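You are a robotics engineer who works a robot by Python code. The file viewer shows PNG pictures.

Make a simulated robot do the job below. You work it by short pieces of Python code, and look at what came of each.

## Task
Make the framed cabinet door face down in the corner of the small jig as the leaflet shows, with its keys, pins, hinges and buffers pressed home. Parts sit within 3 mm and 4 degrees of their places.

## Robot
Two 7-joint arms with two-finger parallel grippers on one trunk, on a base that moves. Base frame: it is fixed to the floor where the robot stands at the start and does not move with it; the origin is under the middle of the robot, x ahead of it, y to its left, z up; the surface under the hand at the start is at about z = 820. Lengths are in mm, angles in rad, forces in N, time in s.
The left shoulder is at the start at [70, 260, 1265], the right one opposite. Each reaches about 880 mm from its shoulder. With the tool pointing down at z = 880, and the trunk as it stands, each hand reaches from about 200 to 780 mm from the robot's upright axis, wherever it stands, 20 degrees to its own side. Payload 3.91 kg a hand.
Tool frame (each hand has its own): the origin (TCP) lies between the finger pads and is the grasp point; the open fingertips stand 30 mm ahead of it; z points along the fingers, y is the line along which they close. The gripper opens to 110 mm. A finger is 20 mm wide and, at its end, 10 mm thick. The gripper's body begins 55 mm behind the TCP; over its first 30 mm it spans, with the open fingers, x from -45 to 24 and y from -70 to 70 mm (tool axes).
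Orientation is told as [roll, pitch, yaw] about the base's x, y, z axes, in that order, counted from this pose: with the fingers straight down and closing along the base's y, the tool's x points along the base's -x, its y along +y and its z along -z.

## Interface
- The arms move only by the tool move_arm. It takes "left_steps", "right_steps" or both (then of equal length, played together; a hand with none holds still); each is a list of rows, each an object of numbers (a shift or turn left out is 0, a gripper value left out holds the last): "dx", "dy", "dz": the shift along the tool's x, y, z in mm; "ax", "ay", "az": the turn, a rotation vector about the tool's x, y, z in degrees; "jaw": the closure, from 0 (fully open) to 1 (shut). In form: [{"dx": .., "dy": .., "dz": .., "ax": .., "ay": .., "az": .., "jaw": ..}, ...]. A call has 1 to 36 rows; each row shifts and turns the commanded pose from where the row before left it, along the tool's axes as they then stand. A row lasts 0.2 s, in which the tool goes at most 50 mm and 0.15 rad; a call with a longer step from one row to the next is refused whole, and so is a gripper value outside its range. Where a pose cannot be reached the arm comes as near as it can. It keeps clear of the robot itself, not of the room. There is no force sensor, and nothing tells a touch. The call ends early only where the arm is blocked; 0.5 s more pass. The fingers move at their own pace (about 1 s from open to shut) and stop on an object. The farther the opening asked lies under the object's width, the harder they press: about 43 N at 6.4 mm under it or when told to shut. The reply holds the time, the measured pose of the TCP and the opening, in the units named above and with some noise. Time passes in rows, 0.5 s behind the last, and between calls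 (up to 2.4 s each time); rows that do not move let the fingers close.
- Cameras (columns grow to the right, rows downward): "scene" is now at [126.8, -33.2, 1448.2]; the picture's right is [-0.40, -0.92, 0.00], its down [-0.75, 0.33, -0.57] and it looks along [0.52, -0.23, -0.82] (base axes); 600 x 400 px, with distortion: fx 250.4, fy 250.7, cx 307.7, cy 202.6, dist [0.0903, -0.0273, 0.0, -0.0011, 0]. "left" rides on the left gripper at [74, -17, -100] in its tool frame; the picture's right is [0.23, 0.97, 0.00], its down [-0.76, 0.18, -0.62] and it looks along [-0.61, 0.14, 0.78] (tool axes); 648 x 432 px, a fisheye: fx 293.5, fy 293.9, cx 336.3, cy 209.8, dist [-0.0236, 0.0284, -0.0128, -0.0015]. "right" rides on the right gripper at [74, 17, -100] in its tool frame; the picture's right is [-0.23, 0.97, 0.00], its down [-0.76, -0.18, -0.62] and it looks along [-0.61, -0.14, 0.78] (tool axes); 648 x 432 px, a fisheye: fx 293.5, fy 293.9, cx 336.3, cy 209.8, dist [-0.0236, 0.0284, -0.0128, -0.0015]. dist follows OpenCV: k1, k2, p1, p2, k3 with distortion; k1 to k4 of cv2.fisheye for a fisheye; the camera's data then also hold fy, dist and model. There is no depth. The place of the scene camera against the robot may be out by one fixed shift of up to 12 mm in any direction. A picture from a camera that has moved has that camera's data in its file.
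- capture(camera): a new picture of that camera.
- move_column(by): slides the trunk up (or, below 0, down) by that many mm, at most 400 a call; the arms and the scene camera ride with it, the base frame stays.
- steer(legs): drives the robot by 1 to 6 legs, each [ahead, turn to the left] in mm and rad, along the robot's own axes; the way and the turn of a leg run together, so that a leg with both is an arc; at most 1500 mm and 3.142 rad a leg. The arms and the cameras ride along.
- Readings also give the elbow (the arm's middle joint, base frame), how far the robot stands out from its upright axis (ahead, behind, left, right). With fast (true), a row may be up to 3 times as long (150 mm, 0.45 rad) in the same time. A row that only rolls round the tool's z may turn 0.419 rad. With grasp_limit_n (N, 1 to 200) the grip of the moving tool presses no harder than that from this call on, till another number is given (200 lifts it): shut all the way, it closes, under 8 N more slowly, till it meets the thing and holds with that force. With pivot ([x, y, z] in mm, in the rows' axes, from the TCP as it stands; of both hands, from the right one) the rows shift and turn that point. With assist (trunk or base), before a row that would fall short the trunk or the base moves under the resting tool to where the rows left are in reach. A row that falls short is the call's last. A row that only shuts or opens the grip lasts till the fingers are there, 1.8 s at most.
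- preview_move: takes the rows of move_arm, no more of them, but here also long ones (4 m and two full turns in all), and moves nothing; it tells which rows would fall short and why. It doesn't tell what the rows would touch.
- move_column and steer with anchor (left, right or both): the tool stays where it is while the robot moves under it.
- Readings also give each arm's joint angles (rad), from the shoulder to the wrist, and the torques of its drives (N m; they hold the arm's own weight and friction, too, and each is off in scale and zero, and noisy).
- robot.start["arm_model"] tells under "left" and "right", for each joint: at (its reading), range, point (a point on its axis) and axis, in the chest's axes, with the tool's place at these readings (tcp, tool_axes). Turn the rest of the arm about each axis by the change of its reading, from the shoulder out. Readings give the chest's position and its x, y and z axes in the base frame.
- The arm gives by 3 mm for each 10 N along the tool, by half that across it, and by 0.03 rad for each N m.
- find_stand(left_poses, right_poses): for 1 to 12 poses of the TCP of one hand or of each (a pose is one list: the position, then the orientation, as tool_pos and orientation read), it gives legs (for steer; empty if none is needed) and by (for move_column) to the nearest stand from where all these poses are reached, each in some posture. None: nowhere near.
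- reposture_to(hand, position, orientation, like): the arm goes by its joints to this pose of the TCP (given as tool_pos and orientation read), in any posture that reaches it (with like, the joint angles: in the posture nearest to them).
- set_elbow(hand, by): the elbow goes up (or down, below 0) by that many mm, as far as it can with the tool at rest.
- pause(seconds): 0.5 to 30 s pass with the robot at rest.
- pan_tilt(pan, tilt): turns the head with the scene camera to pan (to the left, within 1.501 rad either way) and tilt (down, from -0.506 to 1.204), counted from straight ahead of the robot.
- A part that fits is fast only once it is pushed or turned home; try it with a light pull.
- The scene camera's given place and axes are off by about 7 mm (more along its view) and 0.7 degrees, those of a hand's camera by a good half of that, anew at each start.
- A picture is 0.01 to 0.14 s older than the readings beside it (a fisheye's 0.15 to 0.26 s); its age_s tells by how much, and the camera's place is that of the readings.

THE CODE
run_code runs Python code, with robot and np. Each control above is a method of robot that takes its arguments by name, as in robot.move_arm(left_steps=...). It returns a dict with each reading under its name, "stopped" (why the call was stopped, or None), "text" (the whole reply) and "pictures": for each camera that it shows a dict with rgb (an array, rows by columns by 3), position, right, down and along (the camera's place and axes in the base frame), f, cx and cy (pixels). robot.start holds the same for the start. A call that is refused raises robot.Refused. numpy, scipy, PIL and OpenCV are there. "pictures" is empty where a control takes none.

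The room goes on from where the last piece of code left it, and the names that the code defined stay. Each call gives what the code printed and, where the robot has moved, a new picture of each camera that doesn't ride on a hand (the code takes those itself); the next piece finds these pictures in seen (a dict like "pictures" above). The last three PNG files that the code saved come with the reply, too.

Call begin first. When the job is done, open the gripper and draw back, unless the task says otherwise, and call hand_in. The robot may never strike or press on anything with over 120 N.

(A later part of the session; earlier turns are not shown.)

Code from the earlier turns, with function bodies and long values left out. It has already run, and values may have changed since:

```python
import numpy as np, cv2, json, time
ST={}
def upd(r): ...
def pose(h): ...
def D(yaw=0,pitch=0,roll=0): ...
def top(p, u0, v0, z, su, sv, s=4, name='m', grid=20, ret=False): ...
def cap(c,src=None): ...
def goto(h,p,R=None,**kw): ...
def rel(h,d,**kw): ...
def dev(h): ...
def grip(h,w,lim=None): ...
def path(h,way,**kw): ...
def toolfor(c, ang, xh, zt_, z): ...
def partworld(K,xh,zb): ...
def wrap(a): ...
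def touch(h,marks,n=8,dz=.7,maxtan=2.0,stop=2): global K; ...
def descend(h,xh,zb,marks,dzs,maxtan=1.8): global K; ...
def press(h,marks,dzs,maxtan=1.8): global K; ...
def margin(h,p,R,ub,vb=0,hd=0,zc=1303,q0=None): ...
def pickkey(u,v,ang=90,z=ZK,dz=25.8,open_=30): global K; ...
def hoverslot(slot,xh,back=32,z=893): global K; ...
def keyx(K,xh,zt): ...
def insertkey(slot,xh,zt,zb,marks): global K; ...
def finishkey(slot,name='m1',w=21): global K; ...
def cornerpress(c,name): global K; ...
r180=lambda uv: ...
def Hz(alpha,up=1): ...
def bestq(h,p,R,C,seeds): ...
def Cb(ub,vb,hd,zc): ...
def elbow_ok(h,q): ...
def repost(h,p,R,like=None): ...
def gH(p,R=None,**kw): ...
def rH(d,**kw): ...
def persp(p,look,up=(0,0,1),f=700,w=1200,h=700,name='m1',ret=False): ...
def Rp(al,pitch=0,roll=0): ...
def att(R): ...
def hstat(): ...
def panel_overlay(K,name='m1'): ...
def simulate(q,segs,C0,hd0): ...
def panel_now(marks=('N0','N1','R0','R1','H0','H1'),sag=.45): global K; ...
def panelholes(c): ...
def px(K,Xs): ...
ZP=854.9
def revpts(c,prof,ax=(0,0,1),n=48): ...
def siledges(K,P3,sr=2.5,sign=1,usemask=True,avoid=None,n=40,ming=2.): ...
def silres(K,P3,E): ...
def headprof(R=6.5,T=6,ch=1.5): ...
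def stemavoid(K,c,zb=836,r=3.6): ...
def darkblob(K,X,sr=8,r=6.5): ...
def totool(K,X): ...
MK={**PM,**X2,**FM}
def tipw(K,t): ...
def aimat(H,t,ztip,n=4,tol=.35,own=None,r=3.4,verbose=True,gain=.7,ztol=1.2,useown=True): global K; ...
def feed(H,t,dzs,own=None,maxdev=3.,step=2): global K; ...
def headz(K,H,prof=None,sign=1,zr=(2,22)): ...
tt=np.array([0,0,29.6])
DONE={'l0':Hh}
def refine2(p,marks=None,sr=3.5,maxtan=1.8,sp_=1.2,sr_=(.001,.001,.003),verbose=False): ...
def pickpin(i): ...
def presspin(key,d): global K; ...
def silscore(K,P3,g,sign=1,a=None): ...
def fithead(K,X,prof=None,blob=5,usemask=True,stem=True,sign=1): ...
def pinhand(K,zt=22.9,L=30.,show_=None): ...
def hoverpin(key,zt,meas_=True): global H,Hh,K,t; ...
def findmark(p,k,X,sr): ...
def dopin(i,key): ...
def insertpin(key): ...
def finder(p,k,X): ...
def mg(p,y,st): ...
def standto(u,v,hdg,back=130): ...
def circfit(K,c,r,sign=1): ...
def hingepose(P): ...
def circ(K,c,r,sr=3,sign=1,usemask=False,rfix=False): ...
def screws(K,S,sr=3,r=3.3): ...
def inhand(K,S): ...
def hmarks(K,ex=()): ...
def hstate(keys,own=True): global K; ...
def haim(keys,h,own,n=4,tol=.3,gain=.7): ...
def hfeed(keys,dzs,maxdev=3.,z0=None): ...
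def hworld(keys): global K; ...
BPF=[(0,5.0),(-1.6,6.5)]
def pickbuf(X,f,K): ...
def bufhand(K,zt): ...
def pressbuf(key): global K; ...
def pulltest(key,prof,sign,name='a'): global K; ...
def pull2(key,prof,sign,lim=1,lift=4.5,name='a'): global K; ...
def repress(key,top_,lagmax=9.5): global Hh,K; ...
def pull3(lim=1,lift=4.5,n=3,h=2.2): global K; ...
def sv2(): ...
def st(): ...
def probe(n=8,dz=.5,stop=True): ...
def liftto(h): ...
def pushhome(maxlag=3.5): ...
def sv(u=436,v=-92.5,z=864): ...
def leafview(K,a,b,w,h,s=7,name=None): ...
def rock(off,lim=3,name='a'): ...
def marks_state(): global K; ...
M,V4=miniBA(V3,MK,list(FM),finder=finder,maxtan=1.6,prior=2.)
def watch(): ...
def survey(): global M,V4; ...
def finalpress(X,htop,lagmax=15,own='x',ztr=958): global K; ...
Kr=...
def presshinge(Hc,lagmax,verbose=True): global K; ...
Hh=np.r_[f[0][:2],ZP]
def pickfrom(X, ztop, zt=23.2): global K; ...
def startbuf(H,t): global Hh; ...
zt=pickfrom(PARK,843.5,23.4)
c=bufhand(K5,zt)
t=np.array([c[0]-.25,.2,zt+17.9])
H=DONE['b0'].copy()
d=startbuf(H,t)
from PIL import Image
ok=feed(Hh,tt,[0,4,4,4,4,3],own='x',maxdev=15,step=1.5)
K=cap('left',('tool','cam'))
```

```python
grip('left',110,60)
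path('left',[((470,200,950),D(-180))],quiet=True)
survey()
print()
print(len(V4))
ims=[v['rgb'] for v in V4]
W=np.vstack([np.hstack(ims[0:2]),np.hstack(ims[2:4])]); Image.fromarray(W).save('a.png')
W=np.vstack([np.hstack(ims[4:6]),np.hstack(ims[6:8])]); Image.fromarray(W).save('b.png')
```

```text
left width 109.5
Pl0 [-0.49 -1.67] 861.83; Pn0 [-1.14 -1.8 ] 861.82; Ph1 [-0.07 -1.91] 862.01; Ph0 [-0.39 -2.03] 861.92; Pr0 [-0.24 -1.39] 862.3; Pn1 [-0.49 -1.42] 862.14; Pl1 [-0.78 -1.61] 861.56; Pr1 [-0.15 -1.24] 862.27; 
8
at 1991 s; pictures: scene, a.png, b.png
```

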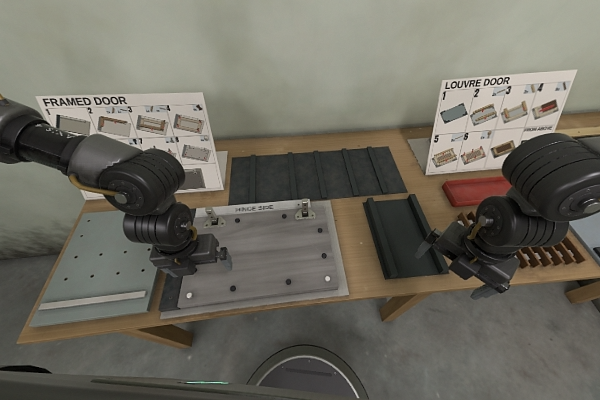

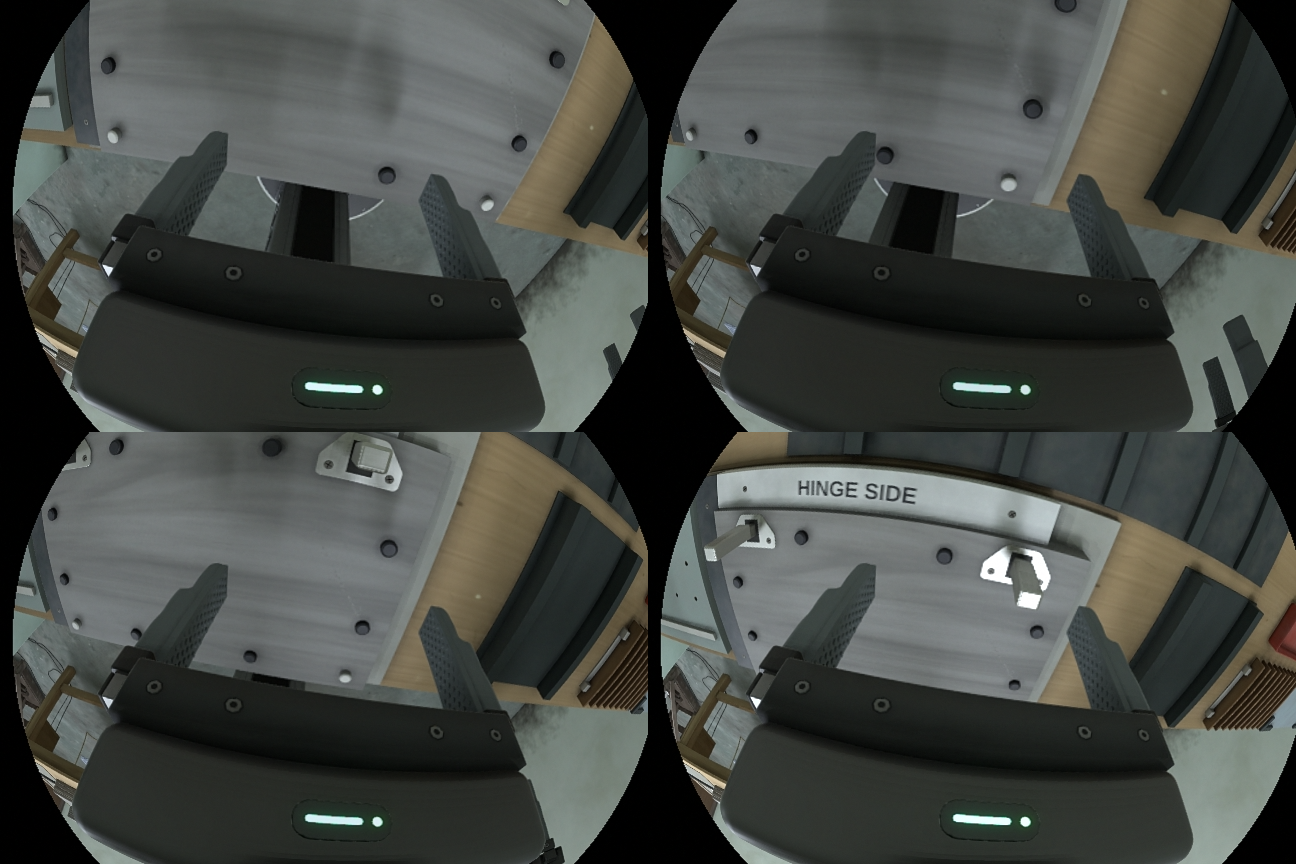

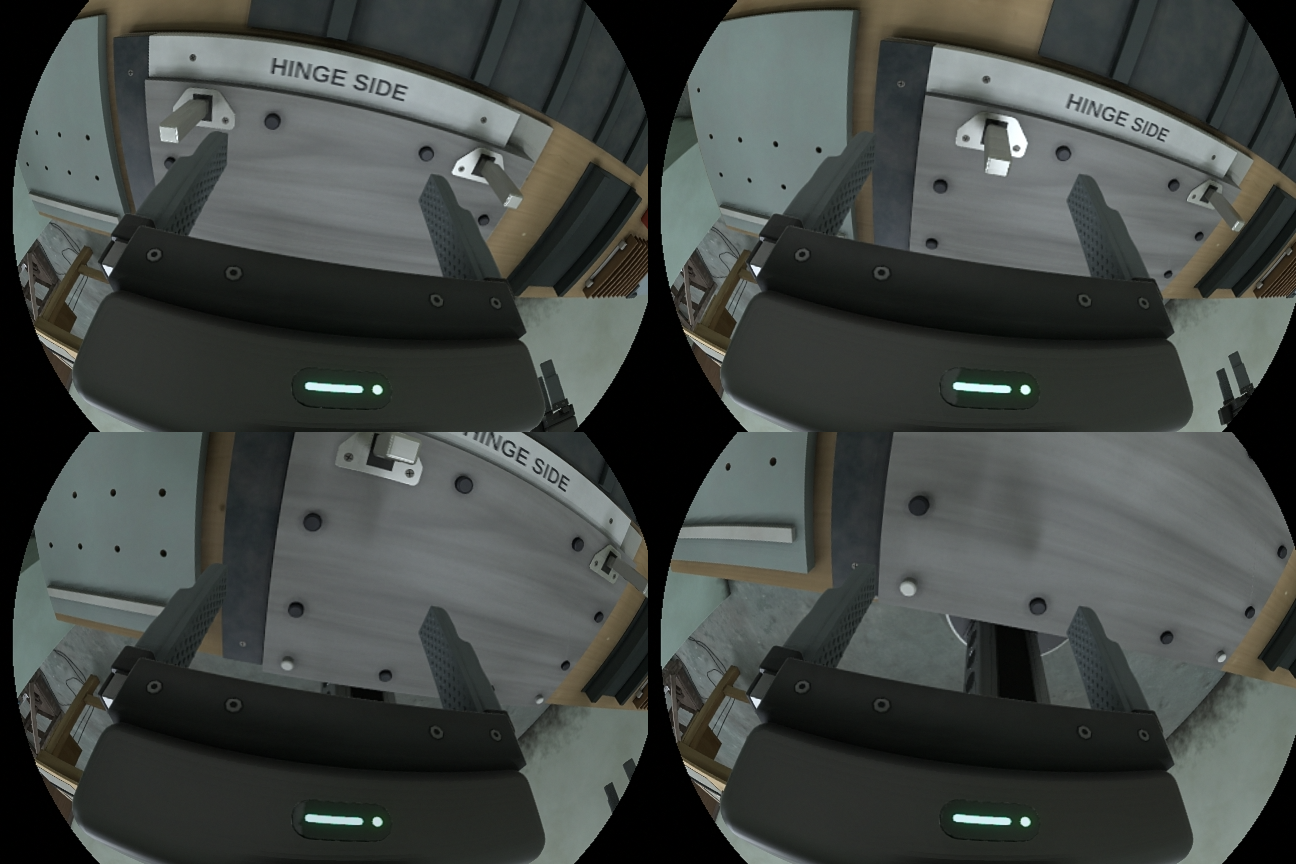

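```python
path('left',[((450,300,1010),D(-180))],quiet=True)
grip('right',0,60)
path('right',[((520,-170,990),D(-270)),((540,-146,930),D(-270)),((540,-146,873.2),D(-270),15)],tail=2,quiet=True)
print(dev('right'), ST['right_joint torques'])
Kr=cap('right',('tool','cam')); Image.fromarray(Kr['rgb']).save('a.png')
```

```text
MSG left hand out of reach, approached as far as the arm can: row 3 (row 3: joint 3, 4 at its end (1 is at the shoulder); short by 20.0 mm and 0.0 rad)
Traceback (most recent call last):
  File "code240", line 1, in <module>
    path('left',[((450,300,1010),D(-180))],quiet=True)
    ~~~~^^^^^^^^^^^^^^^^^^^^^^^^^^^^^^^^^^^^^^^^^^^^^^
  File "code60", line 14, in path
    return path1(h,w2,**kw)
  File "code43", line 6, in path
    e=path0(h,way,**kw)
  File "code24", line 25, in path
    print('MSG',head); CMD.pop(h); raise RuntimeError('short/blocked at %s (wanted %s)'%(pose(h)[0].round(1),p0.round(1)))
                                   ^^^^^^^^^^^^^^^^^^^^^^^^^^^^^^^^^^^^^^^^^^^^^^^^^^^^^^^^^^^^^^^^^^^^^^^^^^^^^^^^^^^^^^^
RuntimeError: short/blocked at [455.2 284.  999.7] (wanted [ 450.  300. 1010.])
at 1992 s; pictures: scene
```

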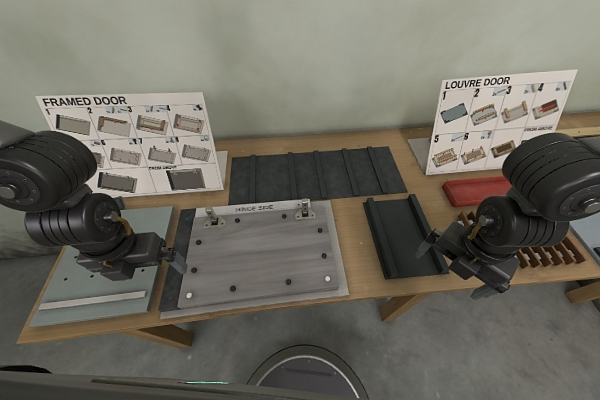

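```python
path('left',[((510,290,985),D(-180))],quiet=True)
grip('right',0,60)
path('right',[((520,-170,990),D(-270)),((540,-146,930),D(-270)),((540,-146,873.2),D(-270),15)],tail=2,quiet=True)
print(dev('right'), ST['right_joint torques'])
Kr=cap('right',('tool','cam')); Image.fromarray(Kr['rgb']).save('a.png')
```

```text
right width 0.0
(array([-0.89,  0.95, -0.29]), array([-0.09, -0.16, -0.  ])) [19.94, -1.51, 7.59, 1.65, 0.01, 0.0, -0.07]
at 1997 s; pictures: scene, a.png
```

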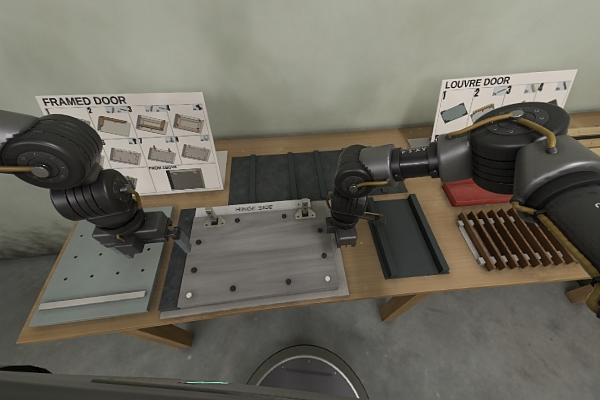

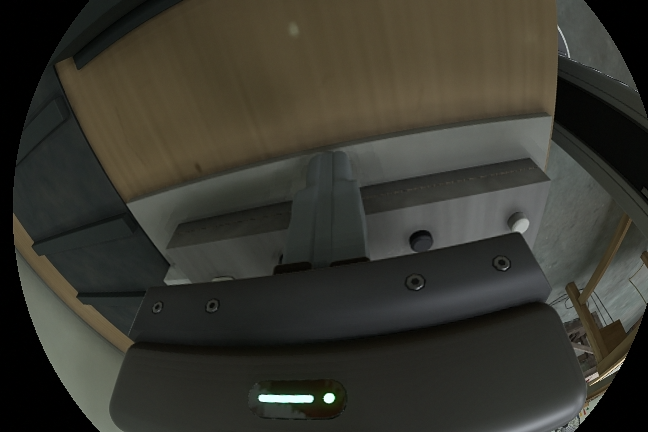

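```python
for v in (-136,-132,-130,-128,-126,-124):
    goto('right',(540,v,873.2),D(-270),free=False,quiet=True,tail=2,step=2)
    print(v,dev('right'),ST['right_joint torques'])
```

```text
-136 (array([-0.95,  1.53,  0.15]), array([-0.11, -0.2 ,  0.01])) [19.29, -2.16, 7.53, 1.44, 0.02, 0.03, -0.12]
-132 (array([-1.97,  0.68,  0.59]), array([-0.12, -0.21, -0.02])) [20.02, -2.14, 7.81, 1.53, -0.08, 0.11, -0.04]
-130 (array([-1.29, -0.47,  0.83]), array([-0.27, -0.21,  0.01])) [19.39, -3.99, 8.48, 1.56, 0.89, 0.12, -0.06]
-128 (array([-0.79, -2.79,  0.61]), array([-0.45, -0.19, -0.05])) [18.53, -6.06, 9.92, 2.48, 1.87, 0.48, -0.03]
-126 (array([ 0.22, -3.19,  1.15]), array([-0.51, -0.15,  0.02])) [19.03, -6.16, 10.24, 1.73, 2.08, 0.14, -0.08]
-124 (array([ 0.39, -4.83,  0.77]), array([-0.63, -0.22,  0.03])) [18.01, -7.59, 11.22, 2.51, 3.0, 0.33, -0.05]
at 2003 s; pictures: scene
```

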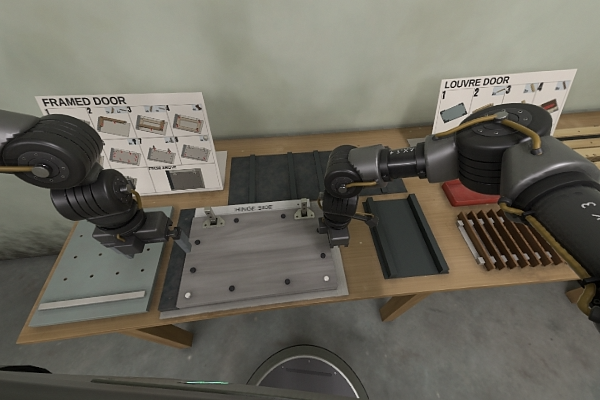

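```python
goto('right',(540,-146,873.2),D(-270),free=False,quiet=True,tail=1,step=6)
path('right',[((540,-150,960),D(-270)),((500,-200,1000),D(-260)),((380,-330,1010),D(-230))],tail=2,quiet=True)
grip('right',110,60)
survey()
```

```text
right width 110.0
Pl0 [-0.48 -0.09] 861.61; Pn0 [-1.34 -0.26] 861.46; Ph1 [-0.11 -0.6 ] 861.79; Ph0 [-0.41 -0.53] 861.72; Pr0 [-0.36  0.  ] 862.01; Pn1 [-0.89  0.04] 861.58; Pl1 [-0.8  -0.11] 861.39; Pr1 [-0.33  0.15] 861.9;
at 2019 s; pictures: scene
```

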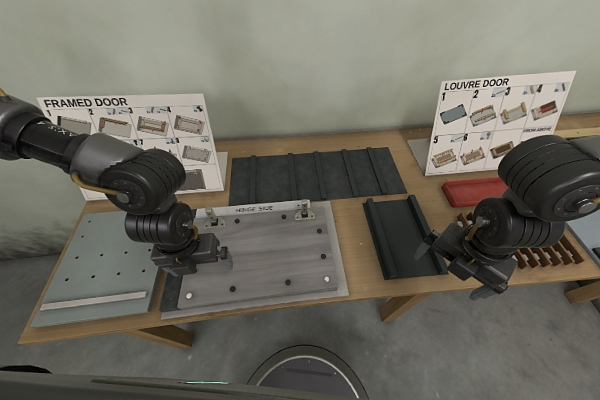

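```python
a=top(V4[3],645,-56,ZP+2,90,110,s=6,name=None,ret=True)
b=top(V4[5],645,213,ZP+2,90,110,s=6,name=None,ret=True)
c1=top(V4[7],445,251,ZP,60,110,s=6,name=None,ret=True)
c2=top(V4[1],445,-93,ZP,60,110,s=6,name=None,ret=True)
Image.fromarray(np.vstack([np.hstack([b,a]),np.hstack([c1,c2])]).astype(np.uint8)).save('a.png')
try:
    print('b0',headz(V4[7],DONE['b0'],BPF,sign=-1)); print('b1',headz(V4[1],DONE['b1'],BPF,sign=-1))
except Exception as e: print(e)
path('left',[((520,330,980),D(-180))],quiet=True)
S=robot.capture(camera='scene')['pictures']['scene']['rgb']
Image.fromarray(S).crop((30,85,370,325)).resize((1360,960),Image.BICUBIC).save('b.png')
```

```text
b0 (array([434.04, 250.46, 863.74]), 40, np.float64(0.17))
b1 (array([434.77, -92.8 , 864.11]), 32, np.float64(0.43))
at 2021 s; pictures: scene, a.png, b.png
```

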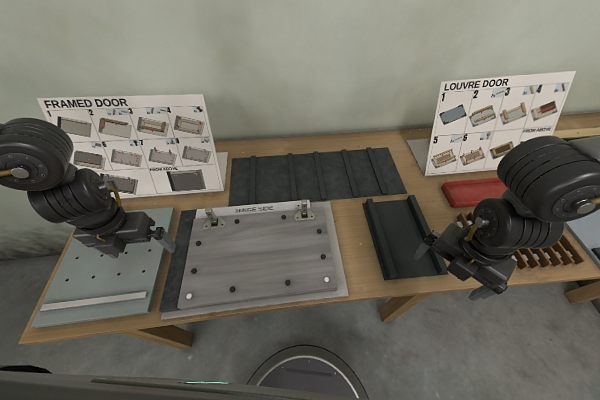

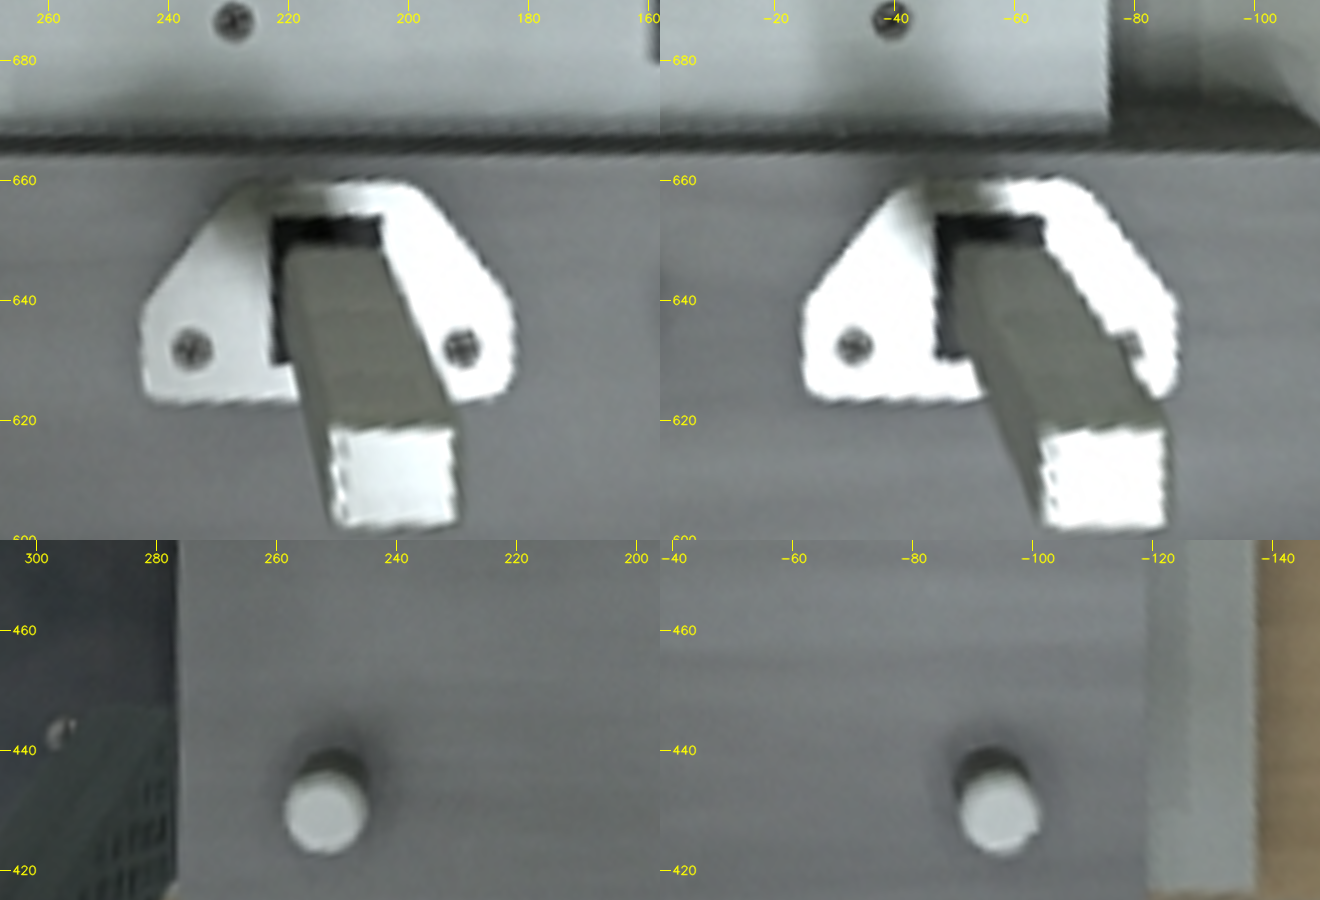

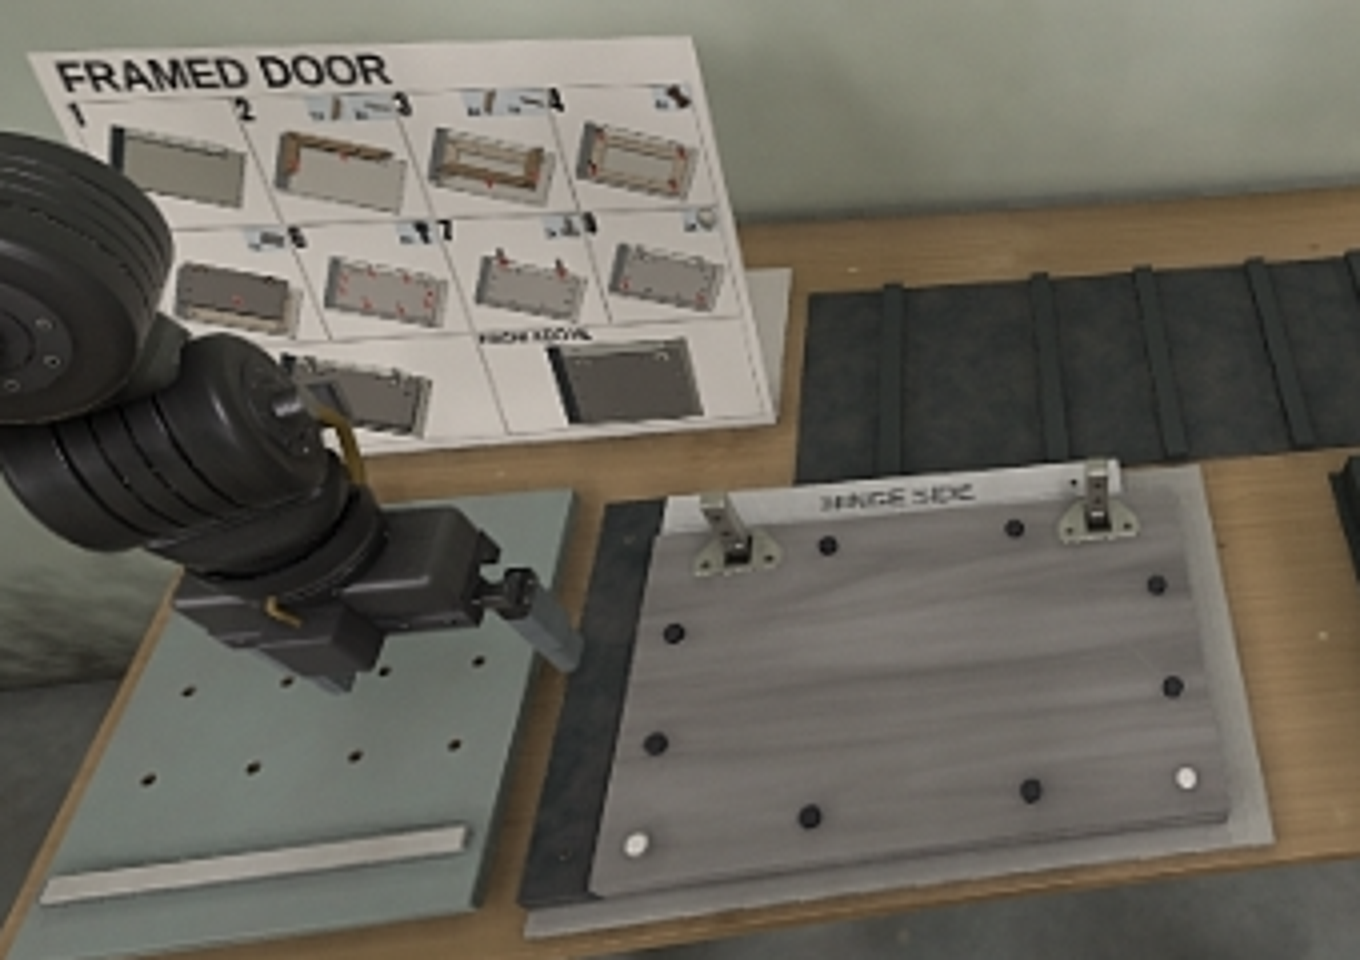

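```python
path('left',[((500,430,990),D(-180))],quiet=True)
r=robot.move_column(by=60); print(r['stopped']); upd(r)
robot.pause(seconds=2)
print(ST['left_grip_width'],ST['right_grip_width'],pose('left')[0],pose('right')[0])
S=robot.capture(camera='scene')['pictures']['scene']['rgb']
Image.fromarray(S).resize((1500,1000),Image.BICUBIC).save('a.png')
```

```text
None
109.5 110.0 [ 499.2944287   428.33943721 1047.9       ] [ 380.51418227 -328.42563404 1070.8       ]
at 2025 s; pictures: scene, a.png
```

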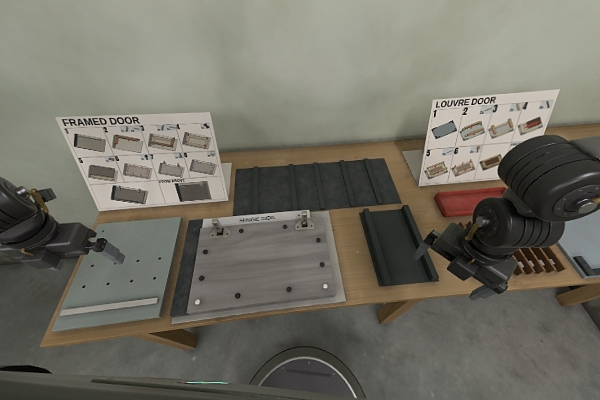

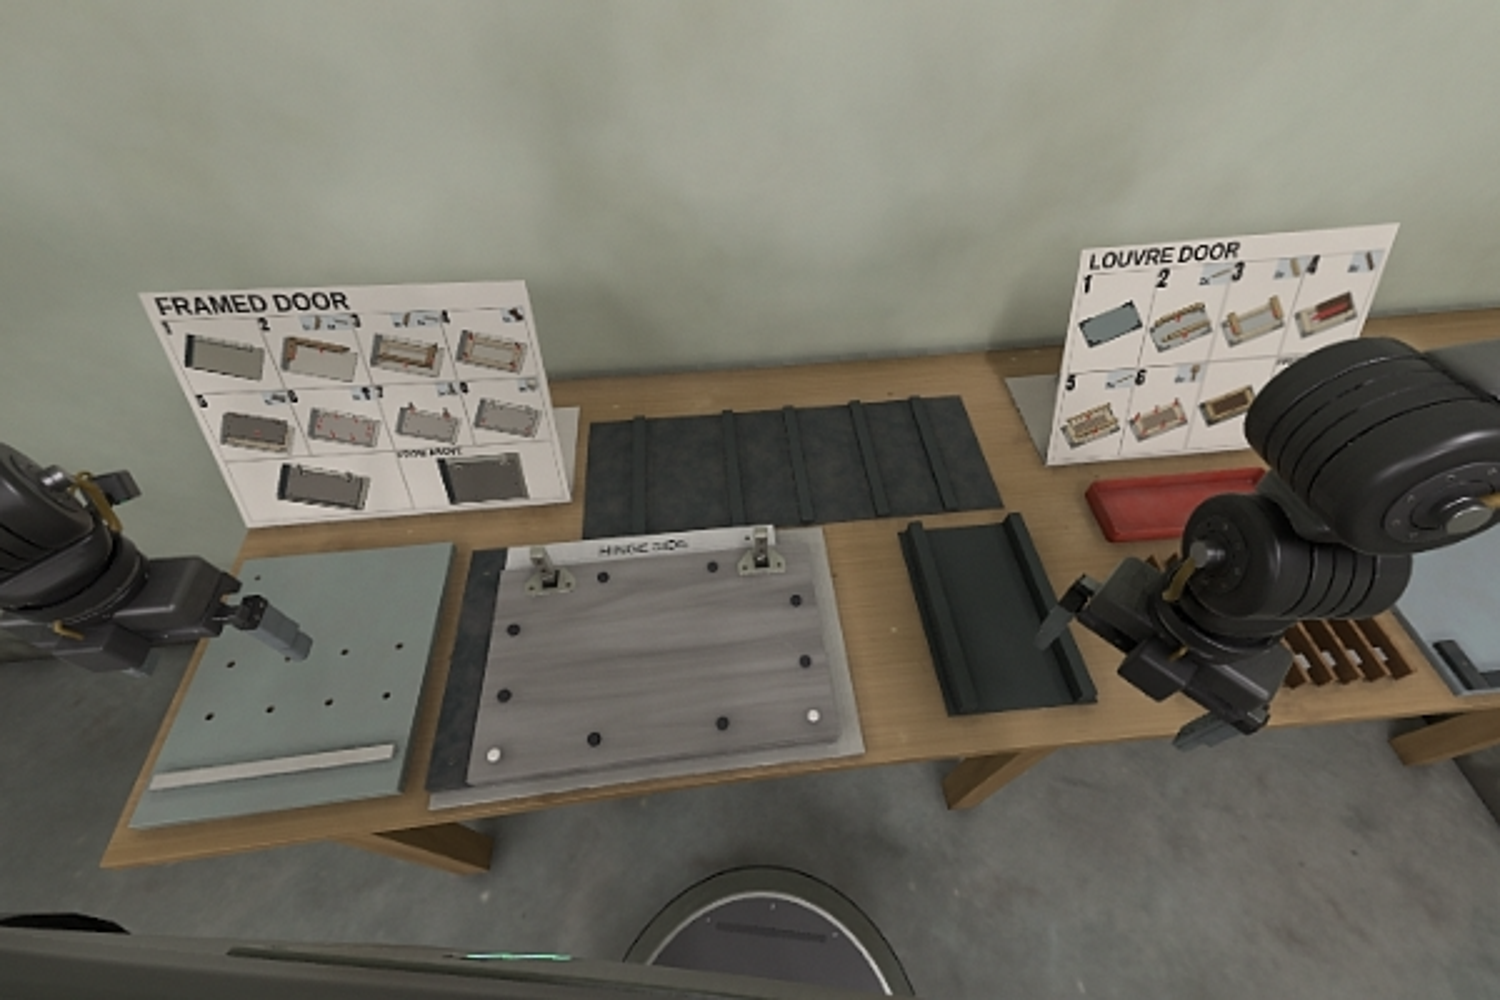

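Request:
hand_in()

```text
Handed in.
```

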